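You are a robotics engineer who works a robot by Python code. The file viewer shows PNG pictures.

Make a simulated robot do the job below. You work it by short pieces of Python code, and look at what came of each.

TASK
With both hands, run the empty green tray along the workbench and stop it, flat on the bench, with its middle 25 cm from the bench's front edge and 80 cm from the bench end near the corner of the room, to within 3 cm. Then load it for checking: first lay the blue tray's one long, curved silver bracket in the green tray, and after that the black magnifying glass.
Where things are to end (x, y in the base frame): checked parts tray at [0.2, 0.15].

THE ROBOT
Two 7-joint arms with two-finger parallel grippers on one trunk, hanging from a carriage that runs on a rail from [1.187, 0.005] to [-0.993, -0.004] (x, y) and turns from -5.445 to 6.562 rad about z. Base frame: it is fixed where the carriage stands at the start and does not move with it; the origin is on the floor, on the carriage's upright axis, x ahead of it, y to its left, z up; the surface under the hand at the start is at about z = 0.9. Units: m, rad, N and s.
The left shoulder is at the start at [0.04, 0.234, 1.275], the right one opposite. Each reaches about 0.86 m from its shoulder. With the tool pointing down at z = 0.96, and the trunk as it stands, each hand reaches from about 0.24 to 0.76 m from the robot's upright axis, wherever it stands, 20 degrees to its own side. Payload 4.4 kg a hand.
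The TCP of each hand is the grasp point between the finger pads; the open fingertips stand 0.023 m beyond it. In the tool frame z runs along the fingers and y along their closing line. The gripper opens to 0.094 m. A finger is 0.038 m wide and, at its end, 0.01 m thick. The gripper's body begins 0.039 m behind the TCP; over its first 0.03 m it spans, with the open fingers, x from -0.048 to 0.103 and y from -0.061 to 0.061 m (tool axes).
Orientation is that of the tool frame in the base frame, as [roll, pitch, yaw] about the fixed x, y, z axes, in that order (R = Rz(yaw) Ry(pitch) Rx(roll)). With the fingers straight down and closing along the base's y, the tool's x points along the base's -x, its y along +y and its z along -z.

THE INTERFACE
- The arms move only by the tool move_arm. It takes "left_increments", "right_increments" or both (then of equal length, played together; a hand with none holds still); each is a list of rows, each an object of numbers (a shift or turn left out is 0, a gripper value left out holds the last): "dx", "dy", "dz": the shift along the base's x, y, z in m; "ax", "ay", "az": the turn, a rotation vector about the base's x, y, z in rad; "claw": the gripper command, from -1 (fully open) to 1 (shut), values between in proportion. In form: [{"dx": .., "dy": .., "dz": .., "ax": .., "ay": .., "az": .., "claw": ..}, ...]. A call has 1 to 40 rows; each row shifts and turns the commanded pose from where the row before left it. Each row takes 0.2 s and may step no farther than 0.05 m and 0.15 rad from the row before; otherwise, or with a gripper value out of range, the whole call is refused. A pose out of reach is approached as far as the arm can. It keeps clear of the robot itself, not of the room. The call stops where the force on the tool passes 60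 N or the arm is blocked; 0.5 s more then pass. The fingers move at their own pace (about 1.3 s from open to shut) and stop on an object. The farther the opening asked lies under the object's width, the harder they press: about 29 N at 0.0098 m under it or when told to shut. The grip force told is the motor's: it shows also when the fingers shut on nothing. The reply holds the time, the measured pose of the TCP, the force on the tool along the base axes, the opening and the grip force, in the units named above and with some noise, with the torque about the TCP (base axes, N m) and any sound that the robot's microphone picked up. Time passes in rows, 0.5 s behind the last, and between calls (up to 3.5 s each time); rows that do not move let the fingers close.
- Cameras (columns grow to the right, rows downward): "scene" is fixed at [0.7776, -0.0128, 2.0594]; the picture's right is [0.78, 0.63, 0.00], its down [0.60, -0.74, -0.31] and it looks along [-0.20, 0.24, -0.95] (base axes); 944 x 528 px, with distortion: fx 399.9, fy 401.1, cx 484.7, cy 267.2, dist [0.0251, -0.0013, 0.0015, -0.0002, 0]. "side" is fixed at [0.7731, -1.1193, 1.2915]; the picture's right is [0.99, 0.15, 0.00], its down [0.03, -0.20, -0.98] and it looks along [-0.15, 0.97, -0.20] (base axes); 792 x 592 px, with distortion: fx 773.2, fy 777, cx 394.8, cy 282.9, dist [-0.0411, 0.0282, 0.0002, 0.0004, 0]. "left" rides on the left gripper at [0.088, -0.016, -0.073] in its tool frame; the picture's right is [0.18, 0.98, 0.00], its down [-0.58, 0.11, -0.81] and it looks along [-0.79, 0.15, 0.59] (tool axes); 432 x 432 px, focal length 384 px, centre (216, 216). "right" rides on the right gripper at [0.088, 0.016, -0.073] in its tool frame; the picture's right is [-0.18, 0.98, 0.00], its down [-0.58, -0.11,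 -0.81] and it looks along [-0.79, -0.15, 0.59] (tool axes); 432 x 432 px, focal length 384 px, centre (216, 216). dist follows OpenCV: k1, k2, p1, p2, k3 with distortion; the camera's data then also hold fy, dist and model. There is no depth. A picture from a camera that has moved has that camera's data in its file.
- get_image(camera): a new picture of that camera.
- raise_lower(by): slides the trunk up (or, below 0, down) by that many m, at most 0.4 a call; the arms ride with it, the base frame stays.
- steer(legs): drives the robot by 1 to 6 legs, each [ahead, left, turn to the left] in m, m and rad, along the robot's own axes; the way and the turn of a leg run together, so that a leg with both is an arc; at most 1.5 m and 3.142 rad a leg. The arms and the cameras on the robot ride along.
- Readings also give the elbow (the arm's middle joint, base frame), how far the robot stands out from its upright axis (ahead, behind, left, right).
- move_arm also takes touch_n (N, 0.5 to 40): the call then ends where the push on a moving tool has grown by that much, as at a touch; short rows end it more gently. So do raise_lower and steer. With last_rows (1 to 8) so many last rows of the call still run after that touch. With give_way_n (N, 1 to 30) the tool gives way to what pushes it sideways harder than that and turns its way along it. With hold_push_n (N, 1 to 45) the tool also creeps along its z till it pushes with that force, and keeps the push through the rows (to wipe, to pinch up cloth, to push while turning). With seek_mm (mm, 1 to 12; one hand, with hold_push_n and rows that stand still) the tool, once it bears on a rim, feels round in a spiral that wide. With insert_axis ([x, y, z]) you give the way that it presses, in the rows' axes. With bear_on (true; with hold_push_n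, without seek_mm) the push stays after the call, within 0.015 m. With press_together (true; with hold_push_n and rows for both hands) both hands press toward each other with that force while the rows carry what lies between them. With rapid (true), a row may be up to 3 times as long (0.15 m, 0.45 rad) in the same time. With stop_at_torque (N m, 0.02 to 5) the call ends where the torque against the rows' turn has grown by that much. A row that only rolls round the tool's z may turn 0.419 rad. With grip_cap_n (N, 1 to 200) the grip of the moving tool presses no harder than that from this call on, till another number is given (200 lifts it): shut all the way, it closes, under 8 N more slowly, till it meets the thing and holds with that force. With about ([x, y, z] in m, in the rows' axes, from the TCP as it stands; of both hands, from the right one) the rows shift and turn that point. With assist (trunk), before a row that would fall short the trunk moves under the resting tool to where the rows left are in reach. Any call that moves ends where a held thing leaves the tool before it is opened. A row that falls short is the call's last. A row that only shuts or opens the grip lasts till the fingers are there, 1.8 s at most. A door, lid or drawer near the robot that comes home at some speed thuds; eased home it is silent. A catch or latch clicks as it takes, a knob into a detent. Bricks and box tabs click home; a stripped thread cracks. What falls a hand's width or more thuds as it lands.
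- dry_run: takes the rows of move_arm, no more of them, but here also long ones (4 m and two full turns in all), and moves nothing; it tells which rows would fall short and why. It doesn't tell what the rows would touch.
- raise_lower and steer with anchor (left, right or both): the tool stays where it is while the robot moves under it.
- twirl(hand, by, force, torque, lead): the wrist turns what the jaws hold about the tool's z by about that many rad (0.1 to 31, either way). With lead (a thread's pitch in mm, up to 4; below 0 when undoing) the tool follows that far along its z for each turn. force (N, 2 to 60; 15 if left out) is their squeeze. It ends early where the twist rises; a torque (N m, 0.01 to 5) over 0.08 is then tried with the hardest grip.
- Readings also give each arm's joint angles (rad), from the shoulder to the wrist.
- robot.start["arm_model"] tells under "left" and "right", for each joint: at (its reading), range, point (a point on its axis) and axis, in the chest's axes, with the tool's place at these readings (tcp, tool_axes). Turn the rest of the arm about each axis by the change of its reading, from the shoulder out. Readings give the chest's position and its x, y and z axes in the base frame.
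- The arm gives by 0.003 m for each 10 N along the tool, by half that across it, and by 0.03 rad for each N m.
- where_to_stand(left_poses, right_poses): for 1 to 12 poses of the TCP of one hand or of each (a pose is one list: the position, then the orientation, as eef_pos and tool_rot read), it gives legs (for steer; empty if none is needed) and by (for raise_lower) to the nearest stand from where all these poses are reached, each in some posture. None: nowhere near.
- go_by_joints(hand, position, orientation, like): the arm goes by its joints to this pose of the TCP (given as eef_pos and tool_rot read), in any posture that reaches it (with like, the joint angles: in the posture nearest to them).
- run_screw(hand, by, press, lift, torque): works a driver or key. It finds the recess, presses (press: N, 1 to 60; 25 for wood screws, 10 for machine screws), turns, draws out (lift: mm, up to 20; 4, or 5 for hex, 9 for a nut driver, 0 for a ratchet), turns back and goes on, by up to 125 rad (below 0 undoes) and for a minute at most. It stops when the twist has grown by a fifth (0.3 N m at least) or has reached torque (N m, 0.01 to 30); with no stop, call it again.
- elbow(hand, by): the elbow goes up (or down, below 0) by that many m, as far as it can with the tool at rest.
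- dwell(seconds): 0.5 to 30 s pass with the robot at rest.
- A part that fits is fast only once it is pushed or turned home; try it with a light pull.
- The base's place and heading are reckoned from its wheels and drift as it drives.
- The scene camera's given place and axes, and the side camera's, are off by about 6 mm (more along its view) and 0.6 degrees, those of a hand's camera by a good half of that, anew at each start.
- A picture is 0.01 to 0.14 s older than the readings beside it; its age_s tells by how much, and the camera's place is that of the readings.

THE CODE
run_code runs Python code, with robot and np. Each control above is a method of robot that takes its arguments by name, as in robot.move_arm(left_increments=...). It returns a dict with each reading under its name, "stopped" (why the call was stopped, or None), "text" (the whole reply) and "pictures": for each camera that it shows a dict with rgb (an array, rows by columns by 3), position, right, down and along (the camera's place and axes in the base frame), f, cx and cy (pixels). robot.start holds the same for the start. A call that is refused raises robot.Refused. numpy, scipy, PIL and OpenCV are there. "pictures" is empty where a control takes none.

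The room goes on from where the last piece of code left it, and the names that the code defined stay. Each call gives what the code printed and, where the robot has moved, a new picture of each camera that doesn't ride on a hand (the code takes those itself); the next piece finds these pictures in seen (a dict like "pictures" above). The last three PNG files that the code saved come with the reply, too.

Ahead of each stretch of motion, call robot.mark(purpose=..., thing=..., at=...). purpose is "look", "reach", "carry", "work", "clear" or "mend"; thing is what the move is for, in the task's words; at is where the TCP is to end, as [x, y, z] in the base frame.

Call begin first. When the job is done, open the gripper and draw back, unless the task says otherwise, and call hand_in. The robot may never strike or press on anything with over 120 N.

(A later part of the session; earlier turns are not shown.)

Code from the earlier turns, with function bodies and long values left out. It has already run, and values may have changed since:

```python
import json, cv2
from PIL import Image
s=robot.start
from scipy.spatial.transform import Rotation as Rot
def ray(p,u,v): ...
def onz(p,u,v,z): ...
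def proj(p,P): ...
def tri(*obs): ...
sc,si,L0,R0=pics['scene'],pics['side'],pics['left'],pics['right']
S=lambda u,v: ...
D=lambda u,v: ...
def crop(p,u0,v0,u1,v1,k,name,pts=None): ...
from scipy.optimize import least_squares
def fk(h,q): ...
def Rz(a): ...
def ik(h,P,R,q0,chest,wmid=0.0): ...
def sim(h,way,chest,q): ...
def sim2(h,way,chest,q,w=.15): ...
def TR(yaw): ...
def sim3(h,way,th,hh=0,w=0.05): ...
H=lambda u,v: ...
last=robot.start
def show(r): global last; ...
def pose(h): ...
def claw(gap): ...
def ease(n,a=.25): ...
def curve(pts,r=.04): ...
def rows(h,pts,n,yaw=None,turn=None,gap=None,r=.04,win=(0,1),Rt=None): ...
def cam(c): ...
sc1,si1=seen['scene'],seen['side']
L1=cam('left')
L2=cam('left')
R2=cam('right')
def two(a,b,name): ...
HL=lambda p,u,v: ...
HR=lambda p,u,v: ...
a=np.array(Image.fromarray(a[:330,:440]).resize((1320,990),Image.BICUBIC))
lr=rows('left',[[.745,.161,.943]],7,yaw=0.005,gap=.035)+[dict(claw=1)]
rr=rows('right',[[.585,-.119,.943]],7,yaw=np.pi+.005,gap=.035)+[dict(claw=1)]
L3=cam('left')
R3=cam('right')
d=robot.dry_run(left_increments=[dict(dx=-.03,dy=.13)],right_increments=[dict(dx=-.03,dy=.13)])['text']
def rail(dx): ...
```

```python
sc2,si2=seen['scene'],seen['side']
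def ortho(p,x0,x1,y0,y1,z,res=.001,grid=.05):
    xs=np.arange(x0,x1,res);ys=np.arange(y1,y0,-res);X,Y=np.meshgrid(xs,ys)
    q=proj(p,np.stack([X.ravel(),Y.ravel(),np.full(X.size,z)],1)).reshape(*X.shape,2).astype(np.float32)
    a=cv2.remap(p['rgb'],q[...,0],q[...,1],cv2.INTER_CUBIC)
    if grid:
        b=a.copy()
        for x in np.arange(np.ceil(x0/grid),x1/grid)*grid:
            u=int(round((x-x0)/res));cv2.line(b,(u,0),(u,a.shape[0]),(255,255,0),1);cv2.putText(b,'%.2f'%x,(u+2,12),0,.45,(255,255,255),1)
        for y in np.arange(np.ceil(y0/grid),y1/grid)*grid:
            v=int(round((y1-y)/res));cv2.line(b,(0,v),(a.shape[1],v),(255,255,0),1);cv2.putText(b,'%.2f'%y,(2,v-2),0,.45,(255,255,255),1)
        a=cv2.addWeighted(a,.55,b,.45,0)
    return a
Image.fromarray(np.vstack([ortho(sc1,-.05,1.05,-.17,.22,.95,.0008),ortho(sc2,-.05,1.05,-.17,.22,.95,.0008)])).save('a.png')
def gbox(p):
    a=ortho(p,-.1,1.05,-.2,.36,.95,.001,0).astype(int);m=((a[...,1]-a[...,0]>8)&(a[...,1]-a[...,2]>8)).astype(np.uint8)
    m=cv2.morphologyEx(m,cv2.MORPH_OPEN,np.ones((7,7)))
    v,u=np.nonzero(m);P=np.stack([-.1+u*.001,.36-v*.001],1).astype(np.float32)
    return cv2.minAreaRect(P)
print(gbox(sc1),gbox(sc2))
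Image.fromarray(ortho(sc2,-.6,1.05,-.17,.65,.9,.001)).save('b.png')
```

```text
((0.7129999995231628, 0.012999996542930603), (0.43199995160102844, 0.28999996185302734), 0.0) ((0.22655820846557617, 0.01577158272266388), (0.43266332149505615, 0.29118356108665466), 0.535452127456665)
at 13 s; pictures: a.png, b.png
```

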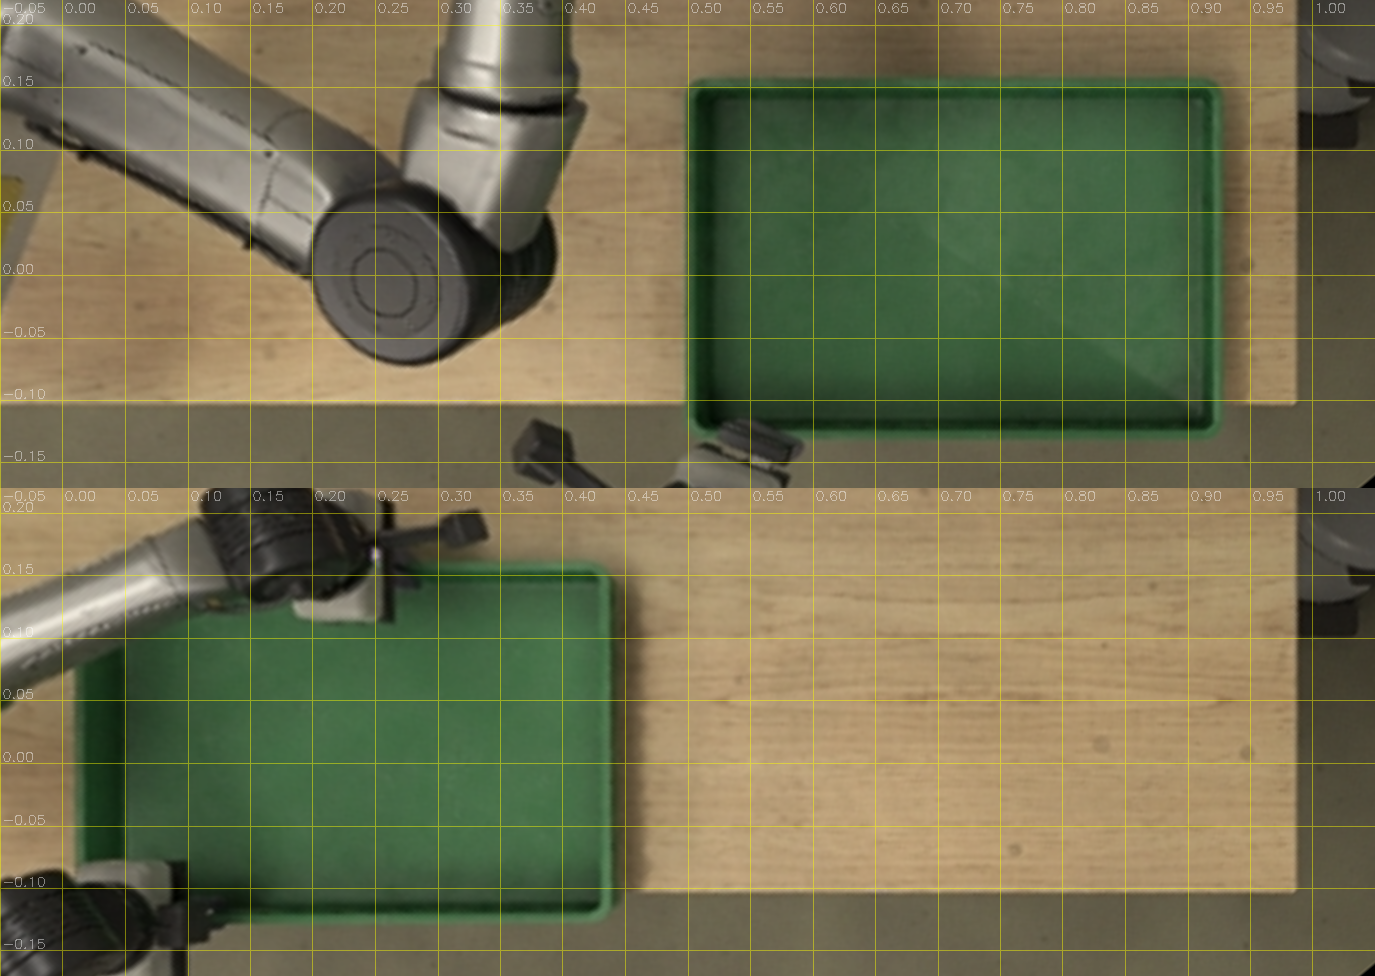

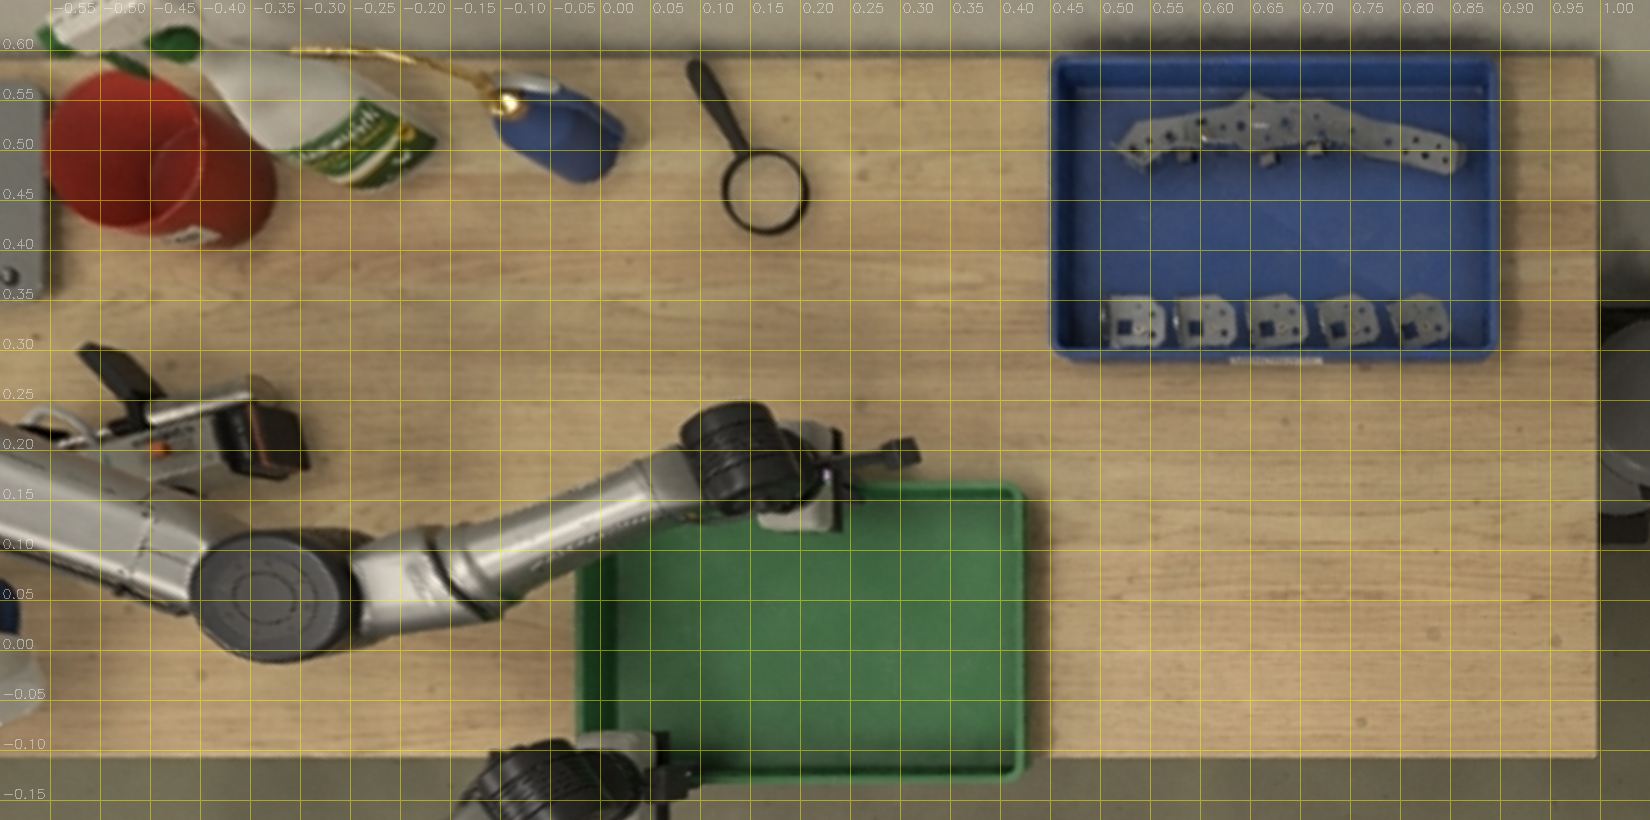

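```python
dv=np.array([-.029,.1275,-.0005])
lr=rows('left',[pose('left')[0]+dv],9);rr=rows('right',[pose('right')[0]+dv],9)
robot.mark(purpose='work',thing='green tray',at=[.227,.289,.943])
show(robot.move_arm(left_increments=lr,right_increments=rr))
p=cam('scene');print(gbox(p))
Image.fromarray(ortho(p,-.1,1.05,-.17,.62,.95,.0008)).save('a.png')
```

```text
stopped None t 15.1
left [0.2262, 0.2871, 0.942] [-3.142, 0.001, 0.011] F [3.9, -0.1, 3.7] T [-0.02, 0.25, 0.27] gap 0.004 28.5 q [1.253, -0.037, 1.569, 1.138, 1.855, 1.433, -0.74] el [-0.0255, 0.0887, 1.1584]
right [0.0697, 0.0103, 0.9431] [-3.141, -0.002, -3.13] F [-3.0, -3.5, 1.8] T [0.01, -0.15, 0.05] gap 0.0039 28.6 q [1.262, -0.375, -1.653, 0.75, -1.792, 1.388, -2.365] el [-0.1771, -0.1946, 1.1715]
base [-0.4852, -0.003, -0.37] chest [-0.4874, -0.0014, 1.2762]
   left joints allow a turn about the tool's z of [2.618, -3.665]
   right joints allow a turn about the tool's z of [5.411, -0.524]
((0.1979617178440094, 0.1440955251455307), (0.4338766038417816, 0.2885483503341675), 0.47745373845100403)
at 15 s; pictures: scene, side, a.png
```

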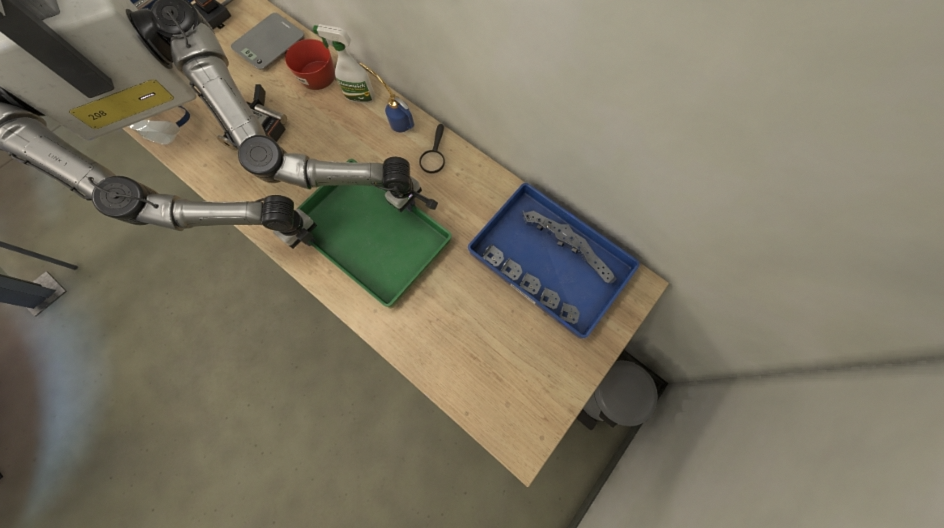

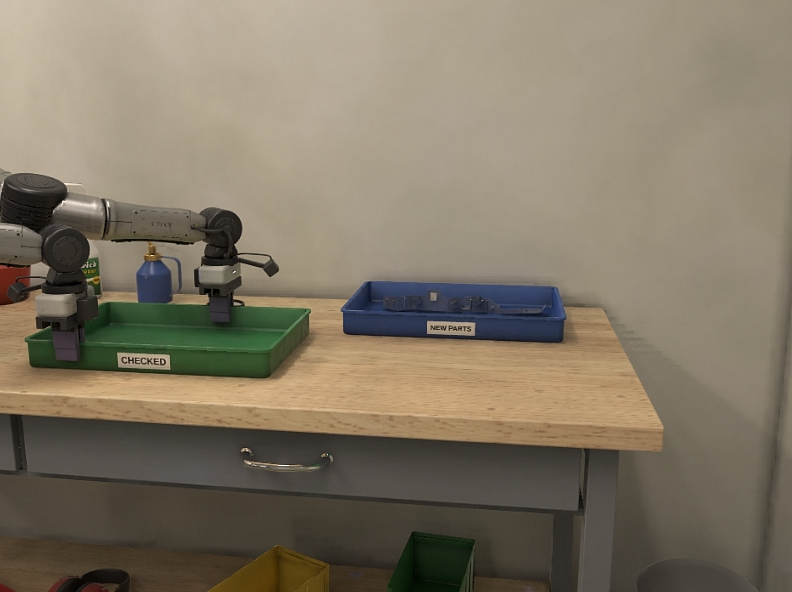

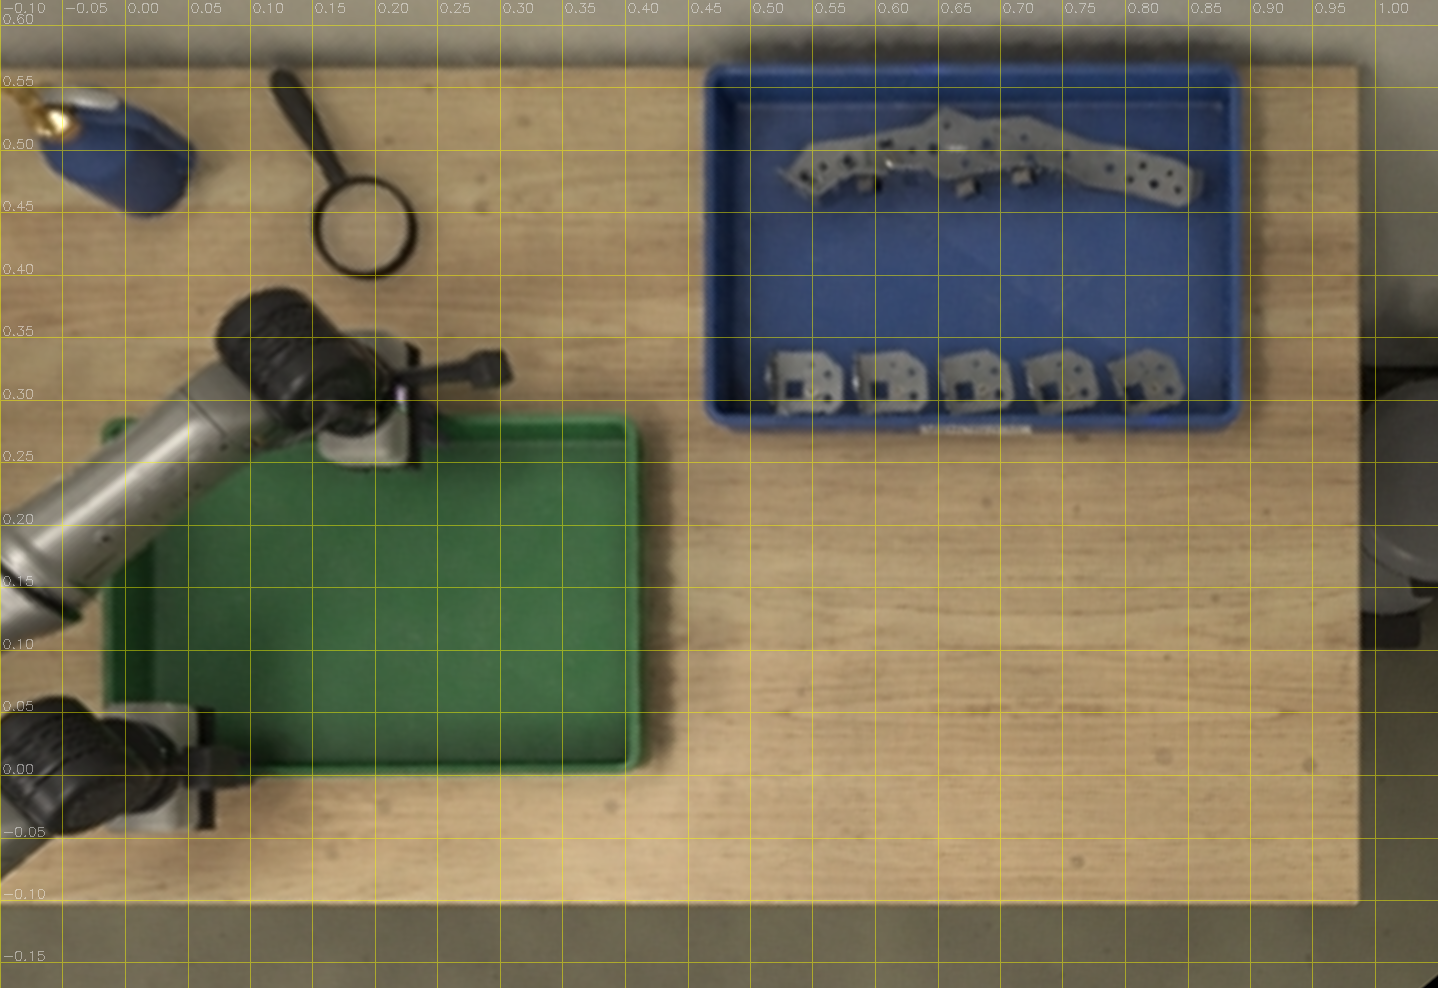

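```python
def calib(p,obs):
    def mk(x):
        q=dict(p);R=Rot.from_rotvec(x[:3]).as_matrix()
        for k in('right','down','along'): q[k]=R@p[k]
        q['position']=p['position']+x[3:];return q
    f=lambda x:np.r_[(proj(mk(x),np.array([o[0] for o in obs]))-np.array([o[1] for o in obs])).ravel()/.7,x[:3]/.01,x[3:]/.007]
    o=least_squares(f,np.zeros(6));print(o.x,np.abs(o.fun[:-6]).max()*.7)
    q=mk(o.x);return {k:q[k] for k in('right','down','along','position')}
FR=[1.0,-.098,.9];BR=[.997,.602,.9]
cS=calib(sc,[(FR,S(565,1162)[1:]),(BR,S(987,548)[1:]),([.718,.021,.95],proj(sc,[.713,.0135,.95])[0]),([.2,.149,.95],proj(sc,[.196,.144,.95])[0])])
B=lambda u,v:(300+(u+.5)/6-.5,20+(v+.5)/6-.5);e=np.array(s['right_eef_pos'])
cD=calib(si,[(FR,D(1630,625)[1:]),(BR,D(1449,264)[1:]),(e+[-.019,-.054,-.023],B(512,977)),(e+[.019,-.054,-.023],B(664,981)),([.2262,.28,.919],(221.5,322)),([.7448,.153,.9205],(484.5,352))])
fx=lambda p:{**p,**(cS if p['f']<500 else cD)}
scc,sic=fx(sc2),fx(si2)
C=lambda u,v:(L0,140+(u+.5)/6-.5,20+(v+.5)/6-.5)
Dc=lambda u,v:(sic,)+D(u,v)[1:];Sc=lambda u,v:(scc,)+S(u,v)[1:]
print('clip1',tri(C(297,507),Dc(893,232),Sc(598,381)))
print('clip2',tri(C(245,787),Dc(1003,240),Sc(661,430),HL(L1,850,27)))
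print('clip3',tri(C(257,945),Dc(1070,235),Sc(704,449),HL(L1,848,118)))
print('point',tri(C(594,712),Sc(686,373)))
print('corner top',tri(C(260,345),Dc(835,229)))
print('tab',tri(C(308,665),Dc(925,210)),tri(C(283,765),Dc(958,210)))
print('tip',tri(C(200,1265),Dc(1277,255)))
print('stud',onz(*C(428,552),.918),onz(*C(428,525),.907))
acc=np.mean([cam('side')['rgb'].astype(float) for _ in range(4)],0).astype(np.uint8)
a=np.array(Image.fromarray(acc[275:325,375:560]).resize((1665,450),Image.BICUBIC));Image.fromarray(np.clip(a*2.2,0,255).astype(np.uint8)).save('a.png')
Image.fromarray(np.vstack([ortho(p,.48,.9,.45,.59,z,.0003) for p,z in[(L0,.906),(L0,.93),(scc,.906)]])).save('b.png')
```

```text
[ 0.0042 -0.001   0.0023  0.0026  0.0024 -0.0023] 0.5086538960937332
[ 0.0002 -0.006  -0.0002  0.0087 -0.0069  0.0061] 1.3975291531967287
clip1 (array([0.5904, 0.4864, 0.9326]), [0.0042, 0.0029, 0.0026])
clip2 (array([0.6695, 0.4843, 0.9283]), [0.0037, 0.0049, 0.0047, 0.0041])
clip3 (array([0.7162, 0.4929, 0.9321]), [0.0036, 0.0047, 0.0039, 0.0039])
point (array([0.6535, 0.563 , 0.9025]), [0.0028, 0.0028])
corner top (array([0.5497, 0.4743, 0.938 ]), [0.0014, 0.0014])
tab (array([0.6117, 0.4917, 0.9497]), [0.0023, 0.0023]) (array([0.6362, 0.4898, 0.9515]), [0.0015, 0.0015])
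tip (array([0.8613, 0.4928, 0.9259]), [0.0027, 0.0027])
stud [0.6026 0.5135 0.918 ] [0.6045 0.5137 0.907 ]
at 15 s; pictures: a.png, b.png
```

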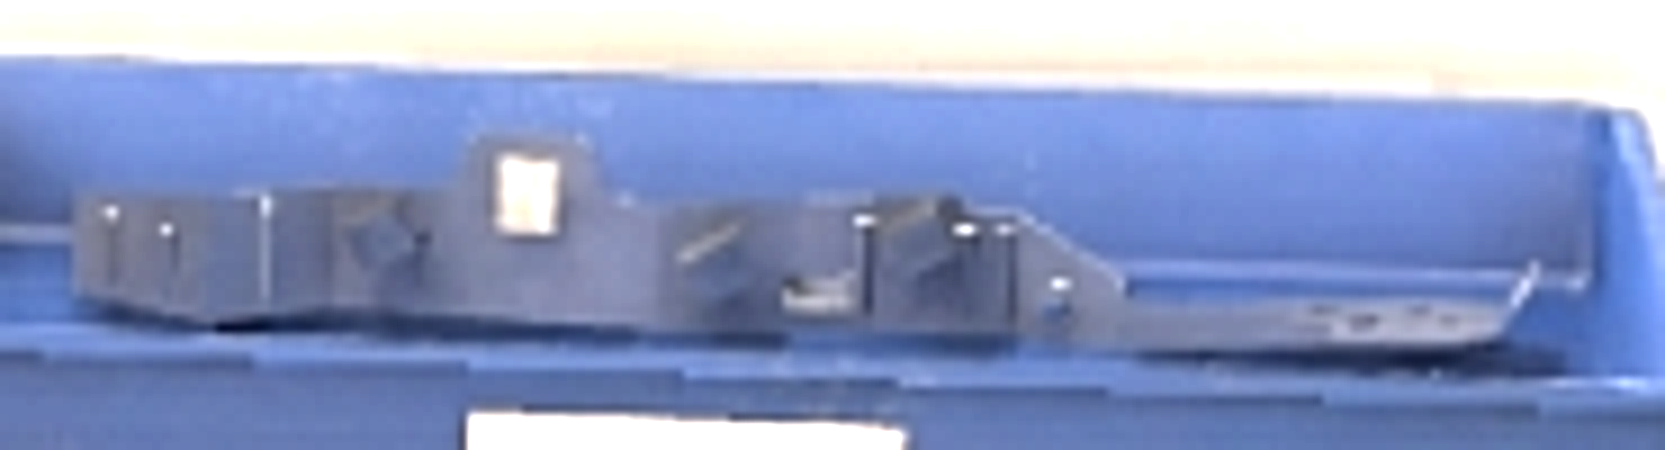

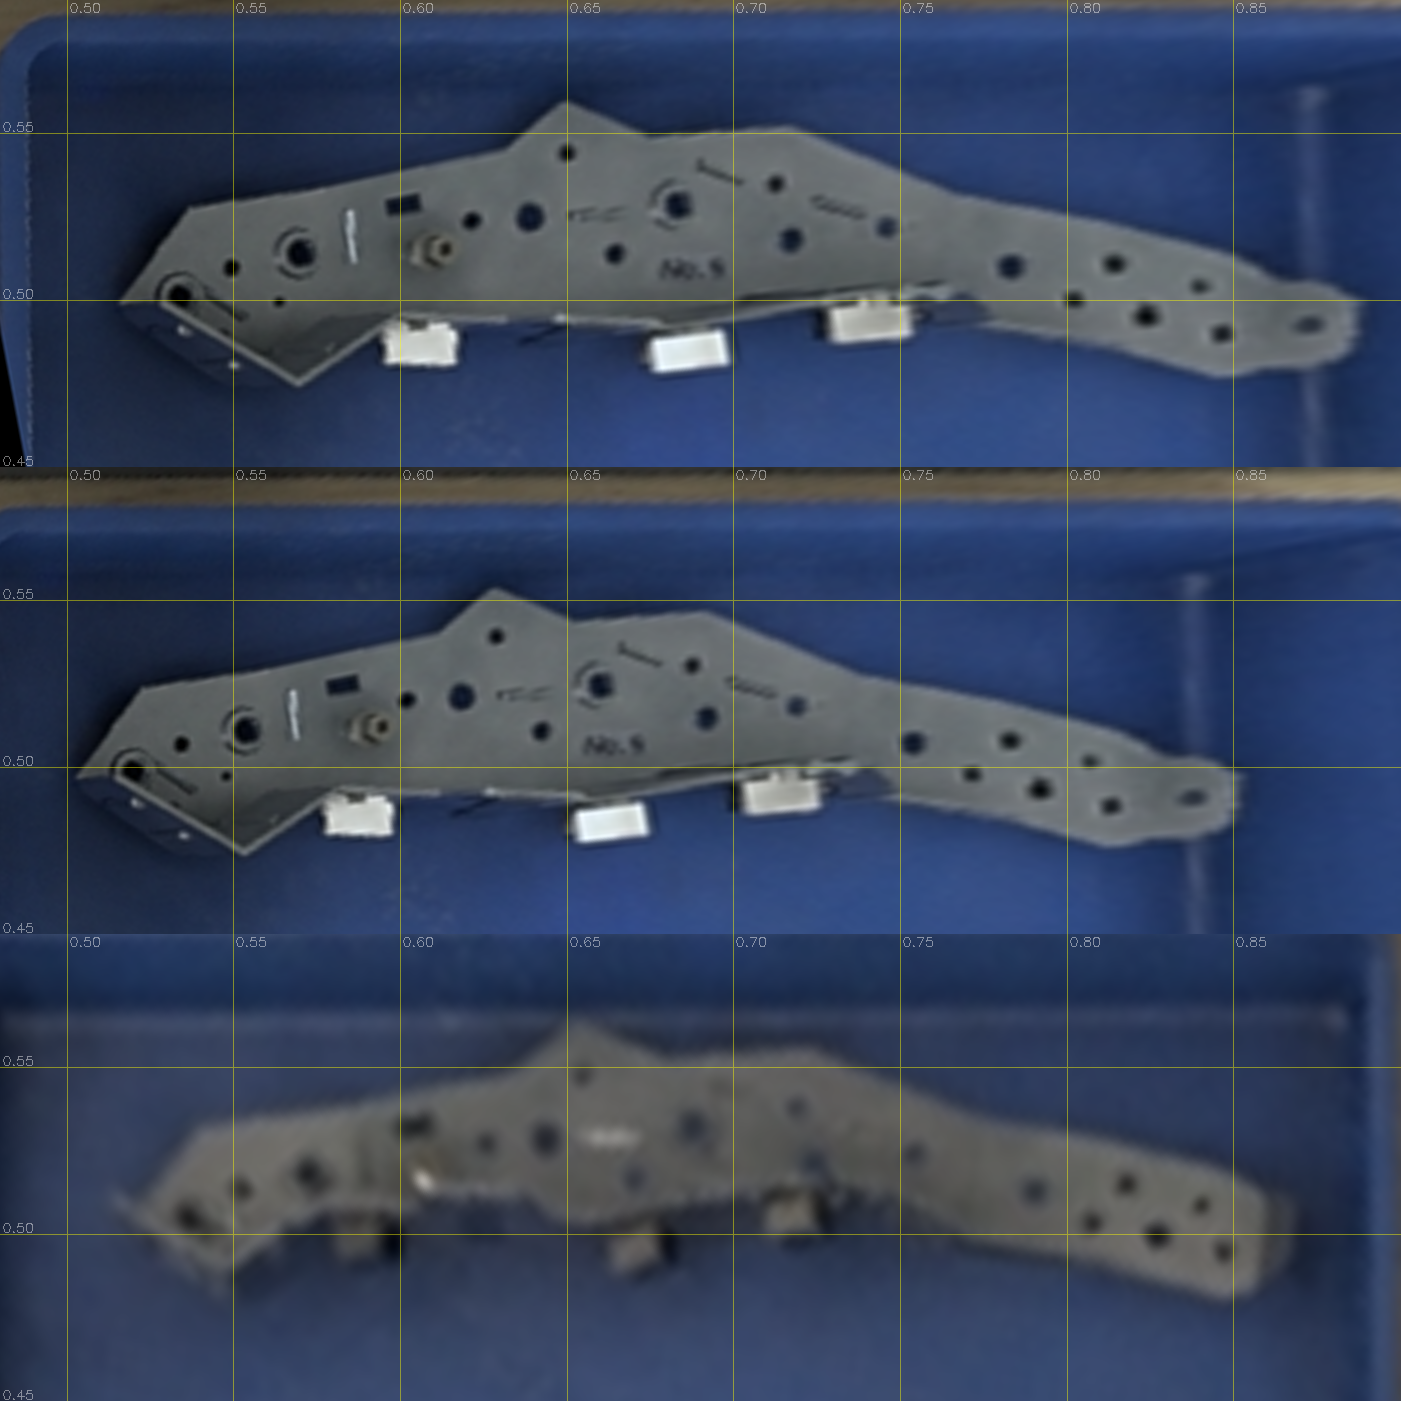

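```python
print('pole',onz(sc,77,268,0),'post',onz(sc,50,295,0))
pl,pr=pose('left')[0],pose('right')[0]
op=[dict(claw=claw(.036))]
lr=op+rows('left',[pl+[0,0,.07],[pl[0]+.005,pl[1]+.05,1.03]],8,r=.03)
rr=op+rows('right',[pr+[0,0,.07],[.03,-.09,1.04]],8,r=.03)
d=robot.dry_run(left_increments=lr,right_increments=rr)['text'];print(d)
assert 'every row' in d
robot.mark(purpose='clear',thing='green tray',at=[.231,.337,1.03])
r=robot.move_arm(left_increments=lr,right_increments=rr);show(r)
assert r['stopped'] is None and r['left_eef_pos'][2]>1.02 and r['right_eef_pos'][2]>1.02
def leg_for(h,X,Y):
    c=np.array(last['chest position']);v=pose(h)[0]-c;rad=np.hypot(*v[:2])
    a=np.arcsin(Y/rad);dl=a-np.arctan2(v[1],v[0]);dx=X-rad*np.cos(a)-c[0]
    b=.0041-(last['robot x, y, heading'][2]+dl/2);k=dx/np.sinc(dl/2/np.pi)
    print('base to',c[0]+dx,'turn',dl)
    return [[float(k*np.cos(b)),float(k*np.sin(b)),float(dl)]]
robot.mark(purpose='reach',thing='long, curved silver bracket',at=[.635,.492,.937])
r=robot.steer(legs=leg_for('left',.635,.492));show(r);print(r['text'][:300])
L4=cam('left');Image.fromarray(L4['rgb']).resize((864,864),Image.LANCZOS).save('a.png')
```

```text
pole [-1.3208 -0.8532  0.    ] post [-1.2965 -1.0216  0.    ]
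every row is in reach
stopped None t 18.9
left [0.2328, 0.3371, 1.0299] [-3.142, 0.001, 0.011] F [0.0, 0.2, 0.7] T [-0.03, -0.02, -0.01] gap 0.0359 0.0 q [1.37, 0.047, 1.51, 1.162, 1.782, 1.557, -0.824] el [-0.007, 0.1167, 1.2013]
right [0.0292, -0.0909, 1.0387] [-3.141, -0.002, -3.127] F [-0.8, 0.2, 0.1] T [0.01, -0.01, -0.04] gap 0.0362 0.1 q [1.421, 0.007, -1.58, 1.344, -1.714, 1.527, -2.183] el [-0.1795, -0.3417, 1.2192]
base [-0.4852, -0.003, -0.37] chest [-0.488, -0.0015, 1.2762]
   left joints allow a turn about the tool's z of [2.269, -3.84]
   right joints allow a turn about the tool's z of [5.411, -0.698]
base to 0.008790290717239024 turn 0.22678672539481026
stopped None t 22.2
left [0.6324, 0.4951, 1.0298] [-3.141, 0.003, 0.243] F [0.3, 0.5, -0.1] T [-0.01, -0.03, -0.01] gap 0.0359 0.1 q [1.37, 0.049, 1.51, 1.161, 1.782, 1.555, -0.822] el [0.449, 0.2259, 1.2055]
right [0.5304, 0.032, 1.0387] [3.141, -0.002, -2.899] F [-0.5, -0.6, 0.0] T [0.01, 0.01, 0.03] gap 0.0362 0.2 q [1.421, 0.005, -1.58, 1.34, -1.714, 1.529, -2.185] el [0.3842, -0.2598, 1.2196]
base [0.0058, -0.0026, -0.139] chest [0.0068, 0.001, 1.2767]
time: 22.2
left_eef_pos: [0.6324, 0.4951, 1.0298]
left_tool_rot: [-3.141, 0.003, 0.243]
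left_wrist_force: [0.3, 0.5, -0.1]
left_torque: [-0.01, -0.03, -0.01]
left_finger_gap: 0.0359
left_grasp_force: 0.1
left_joint angles: [1.37, 0.049, 1.51, 1.161, 1.782, 1.555, -0.822]
left_elbow: [0.449, 0.2259,
at 22 s; pictures: scene, side, a.png
```

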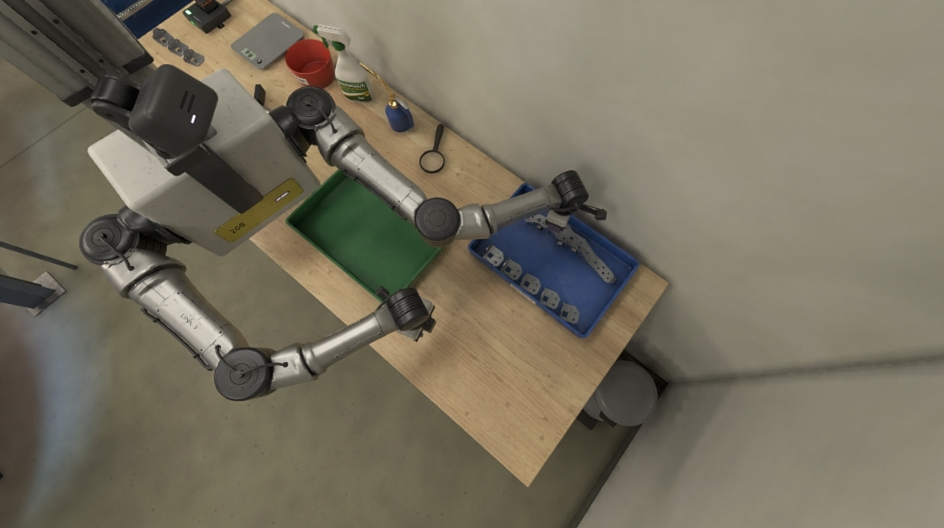

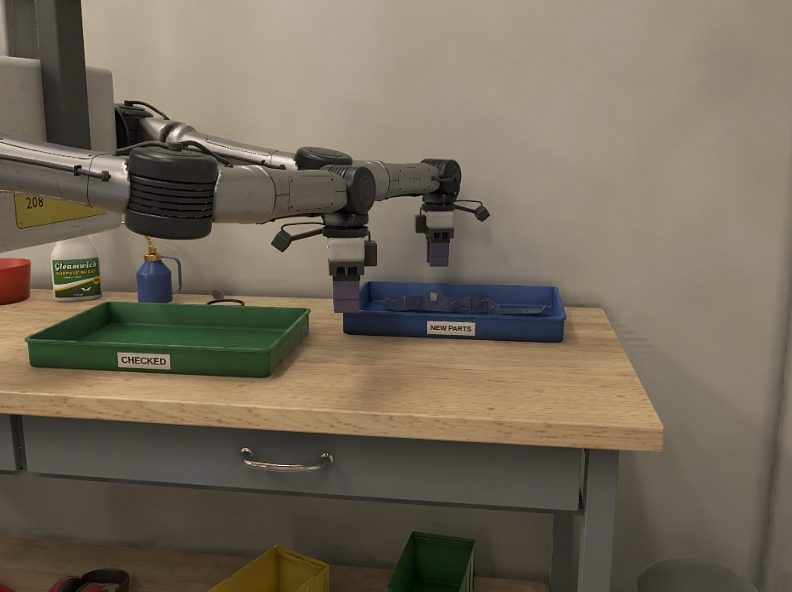

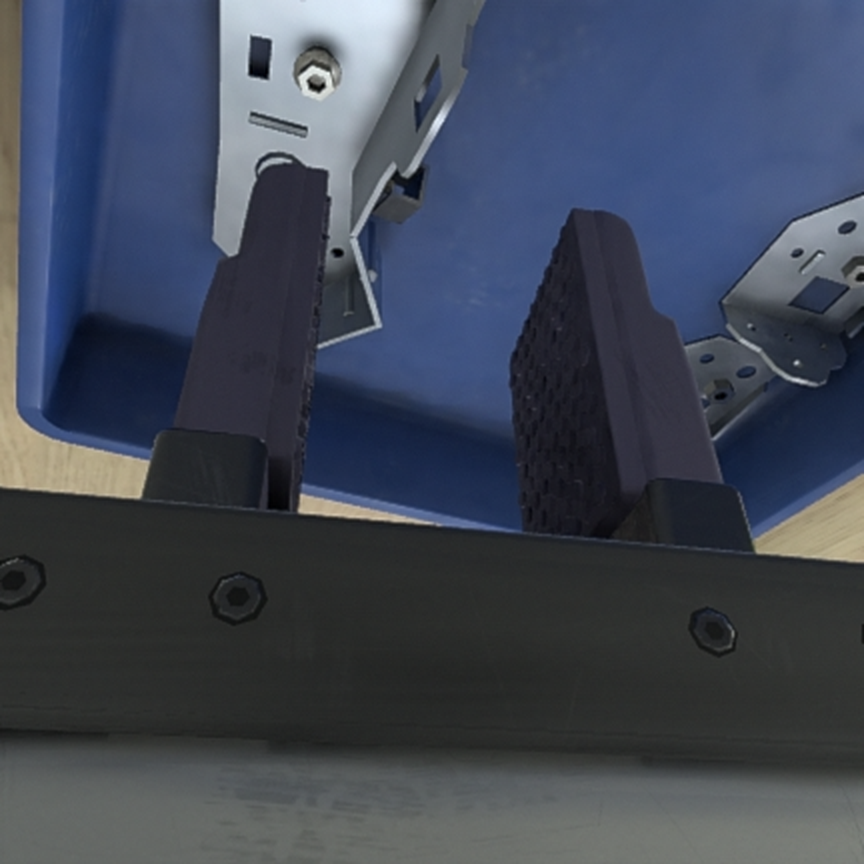

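```python
print('slot',tri(HL(L4,260,57),C(503,519)))
print('stud',tri(HL(L4,315,81),C(428,556)))
print('corner',tri(HL(L4,380,326),C(260,345)))
print('bend',tri(HL(L4,354,237),C(343,487)))
for uv,z in [((380,326),.938),((354,237),.938),((393,168),.938),((412,172),.951),((464,70),.951),((484,3),.938),((260,57),.906),((353,165),.906),((436,3),.906)]: print(uv,onz(*HL(L4,*uv),z))
Image.fromarray(np.vstack([ortho(p,.48,.72,.45,.57,z,.0003,.02) for p,z in[(L4,.906),(L4,.938),(L0,.938)]])).save('b.png')
```

```text
slot (array([0.6002, 0.5289, 0.9069]), [0.0003, 0.0003])
stud (array([0.6051, 0.5146, 0.9159]), [0.0006, 0.0006])
corner (array([0.5494, 0.4745, 0.9358]), [0.0005, 0.0005])
bend (array([0.5776, 0.4933, 0.9345]), [0.0004, 0.0004])
(380, 326) [0.5516 0.4758 0.938 ]
(354, 237) [0.5803 0.4945 0.938 ]
(393, 168) [0.6043 0.4931 0.938 ]
(412, 172) [0.6137 0.4918 0.951 ]
(464, 70) [0.6399 0.4917 0.951 ]
(484, 3) [0.648  0.4908 0.938 ]
(260, 57) [0.5996 0.5292 0.906 ]
(353, 165) [0.5793 0.4965 0.906 ]
(436, 3) [0.6306 0.4935 0.906 ]
at 22 s; pictures: b.png
```

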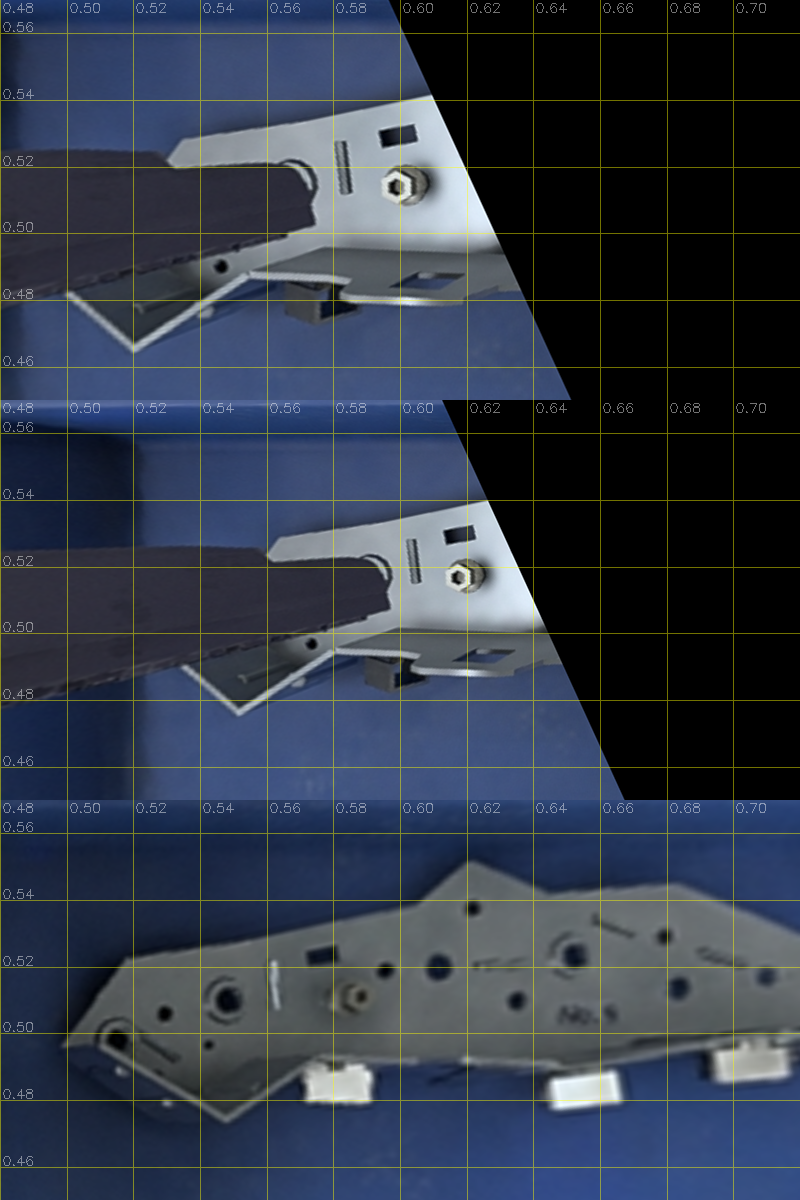

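```python
G=np.array([.633,.4913,.938])
robot.mark(purpose='reach',thing='long, curved silver bracket',at=G.tolist())
r=robot.move_arm(left_increments=rows('left',[G+[0,0,.04],G],8,yaw=-.05,gap=.028,win=(0,.55),r=.02)+[dict(claw=1)]);show(r)
L5=cam('left')
ok=r['stopped'] is None and r['left_grasp_force']>20 and np.linalg.norm(r['left_wrist_force'])<10 and r['left_finger_gap']>.0008
print(ok)
if ok:
    robot.mark(purpose='carry',thing='long, curved silver bracket',at=[.145,.07,.938])
    r=robot.move_arm(left_increments=rows('left',[G+[0,0,.05],G+[-.01,-.025,.10]],8,r=.03)+[{},{}]);show(r)
L6=cam('left');two(L5,L6,'a.png')
p=cam('side');crop(p,330,200,590,350,5,'b.png')
```

```text
stopped None t 25.3
left [0.6313, 0.4912, 0.9394] [-3.14, 0.004, -0.046] F [0.3, 0.5, 0.4] T [0.05, -0.01, 0.04] gap 0.0027 29.5 q [1.237, 0.075, 1.567, 1.045, 1.871, 1.431, -1.049] el [0.4367, 0.2366, 1.1531]
right [0.5307, 0.0324, 1.0387] [3.141, -0.002, -2.899] F [-0.9, 0.8, -0.3] T [0.0, 0.02, 0.03] gap 0.0362 0.1 q [1.421, 0.005, -1.58, 1.34, -1.714, 1.529, -2.185] el [0.3842, -0.2598, 1.2196]
base [0.0061, -0.0026, -0.139] chest [0.0071, 0.0012, 1.2767]
   left joints allow a turn about the tool's z of [2.269, -4.014]
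True
stopped None t 27.4
left [0.6238, 0.4654, 1.0366] [3.137, -0.002, -0.048] F [0.5, 0.1, -2.2] T [0.0, 0.1, -0.01] gap 0.0027 29.2 q [1.368, -0.04, 1.494, 1.278, 1.787, 1.58, -1.138] el [0.4462, 0.1918, 1.2021]
right [0.5304, 0.0321, 1.0386] [3.141, -0.004, -2.899] F [0.0, 0.0, 0.8] T [-0.02, 0.0, -0.02] gap 0.0362 0.0 q [1.421, 0.005, -1.58, 1.34, -1.714, 1.529, -2.185] el [0.3842, -0.2598, 1.2196]
base [0.006, -0.0026, -0.139] chest [0.0069, 0.0009, 1.2767]
   left_mean force [0.1, 0.4, -2.65]
   right_mean force [0.11, 0.36, 0.07]
   left joints allow a turn about the tool's z of [1.92, -4.014]
at 27 s; pictures: scene, side, a.png, b.png
```

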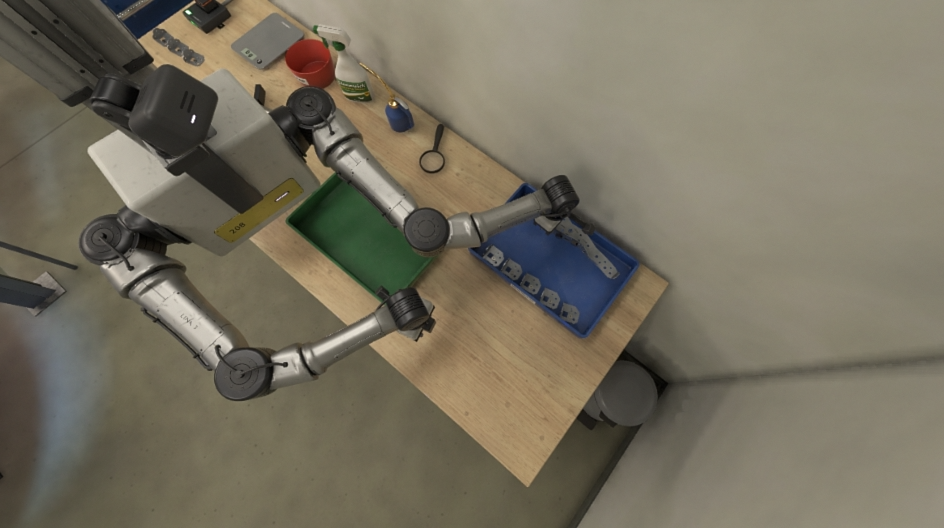

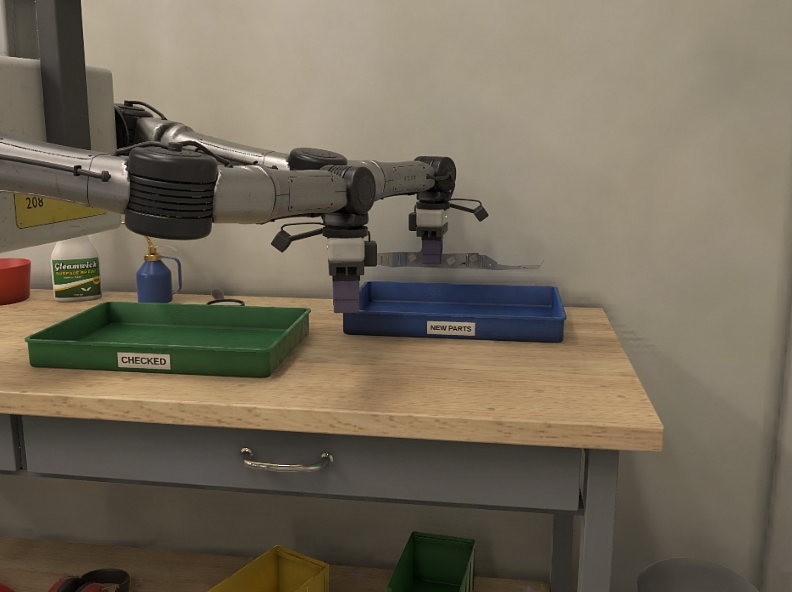

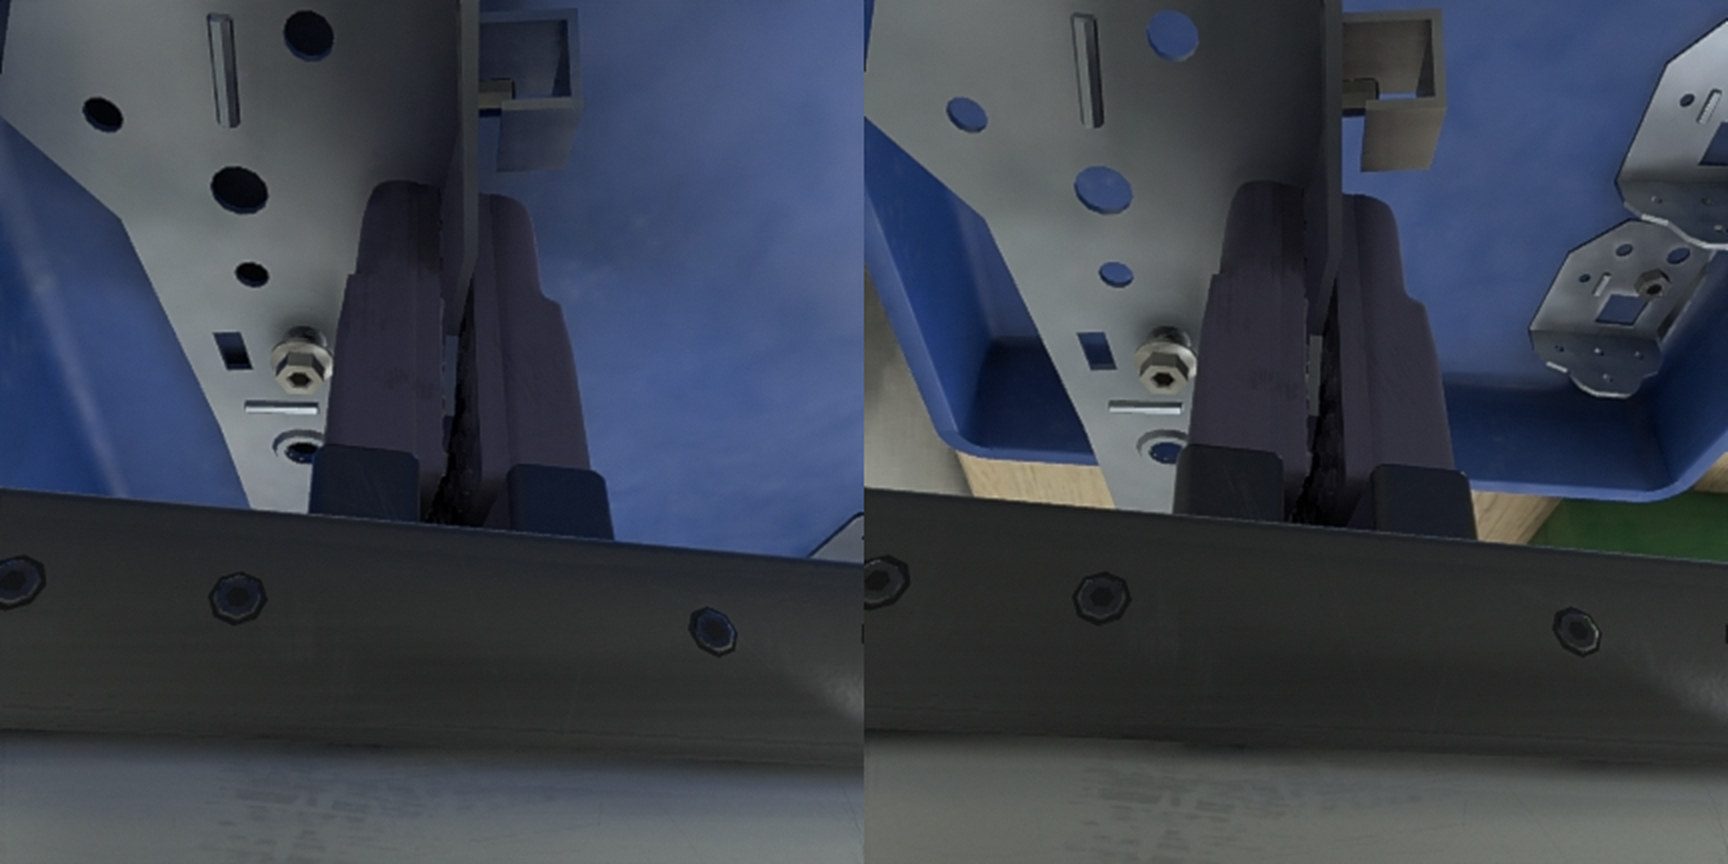

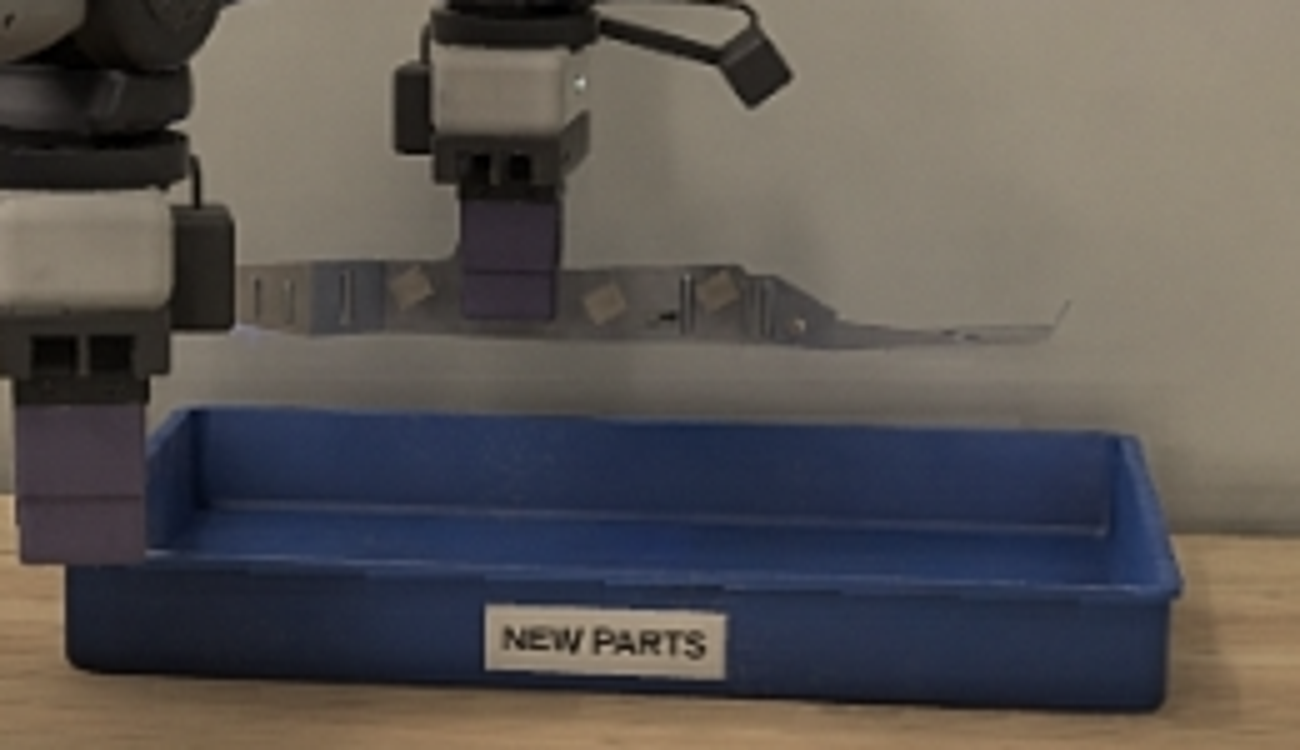

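```python
robot.mark(purpose='carry',thing='long, curved silver bracket',at=[.143,.075,.939])
r=robot.steer(legs=leg_for('left',.226,.157));show(r)
L7=cam('left');two(L6,L7,'a.png')
p=fx(cam('scene'));print(gbox(p))
Image.fromarray(np.hstack([ortho(p,-.1,.5,-.1,.4,z,.0008) for z in(.95,1.005)])).save('b.png')
P=np.array([.143,.075,.939])
lr=rows('left',[P+[0,0,.085],P+[0,0,.008]],12,yaw=-.045,win=(0,.6),r=.04)
rr=rows('right',[pose('right')[0]+[-.025,-.10,0]],12)
print(robot.dry_run(left_increments=lr+[dict(dz=-.01)],right_increments=rr+[{}])['text'])
```

```text
base to -0.5300931556362616 turn -0.4406548469072544
stopped None t 30.8
left [0.2307, 0.1558, 1.0365] [3.138, 0.0, -0.486] F [-0.9, -0.2, -2.8] T [0.01, 0.15, 0.01] gap 0.0027 28.8 q [1.368, -0.04, 1.494, 1.278, 1.787, 1.58, -1.138] el [-0.0465, -0.014, 1.2036]
right [-0.0396, -0.1962, 1.0386] [3.14, -0.005, 2.945] F [-0.8, 0.2, 0.1] T [-0.01, 0.0, 0.0] gap 0.0362 0.1 q [1.421, 0.005, -1.58, 1.34, -1.714, 1.529, -2.185] el [-0.2945, -0.3978, 1.2227]
base [-0.5241, -0.0031, -0.58] chest [-0.5258, -0.0023, 1.2767]
((0.20211273431777954, 0.15070658922195435), (0.43133634328842163, 0.28795069456100464), 0.7345189452171326)
every row is in reach
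at 31 s; pictures: scene, side, a.png, b.png
```

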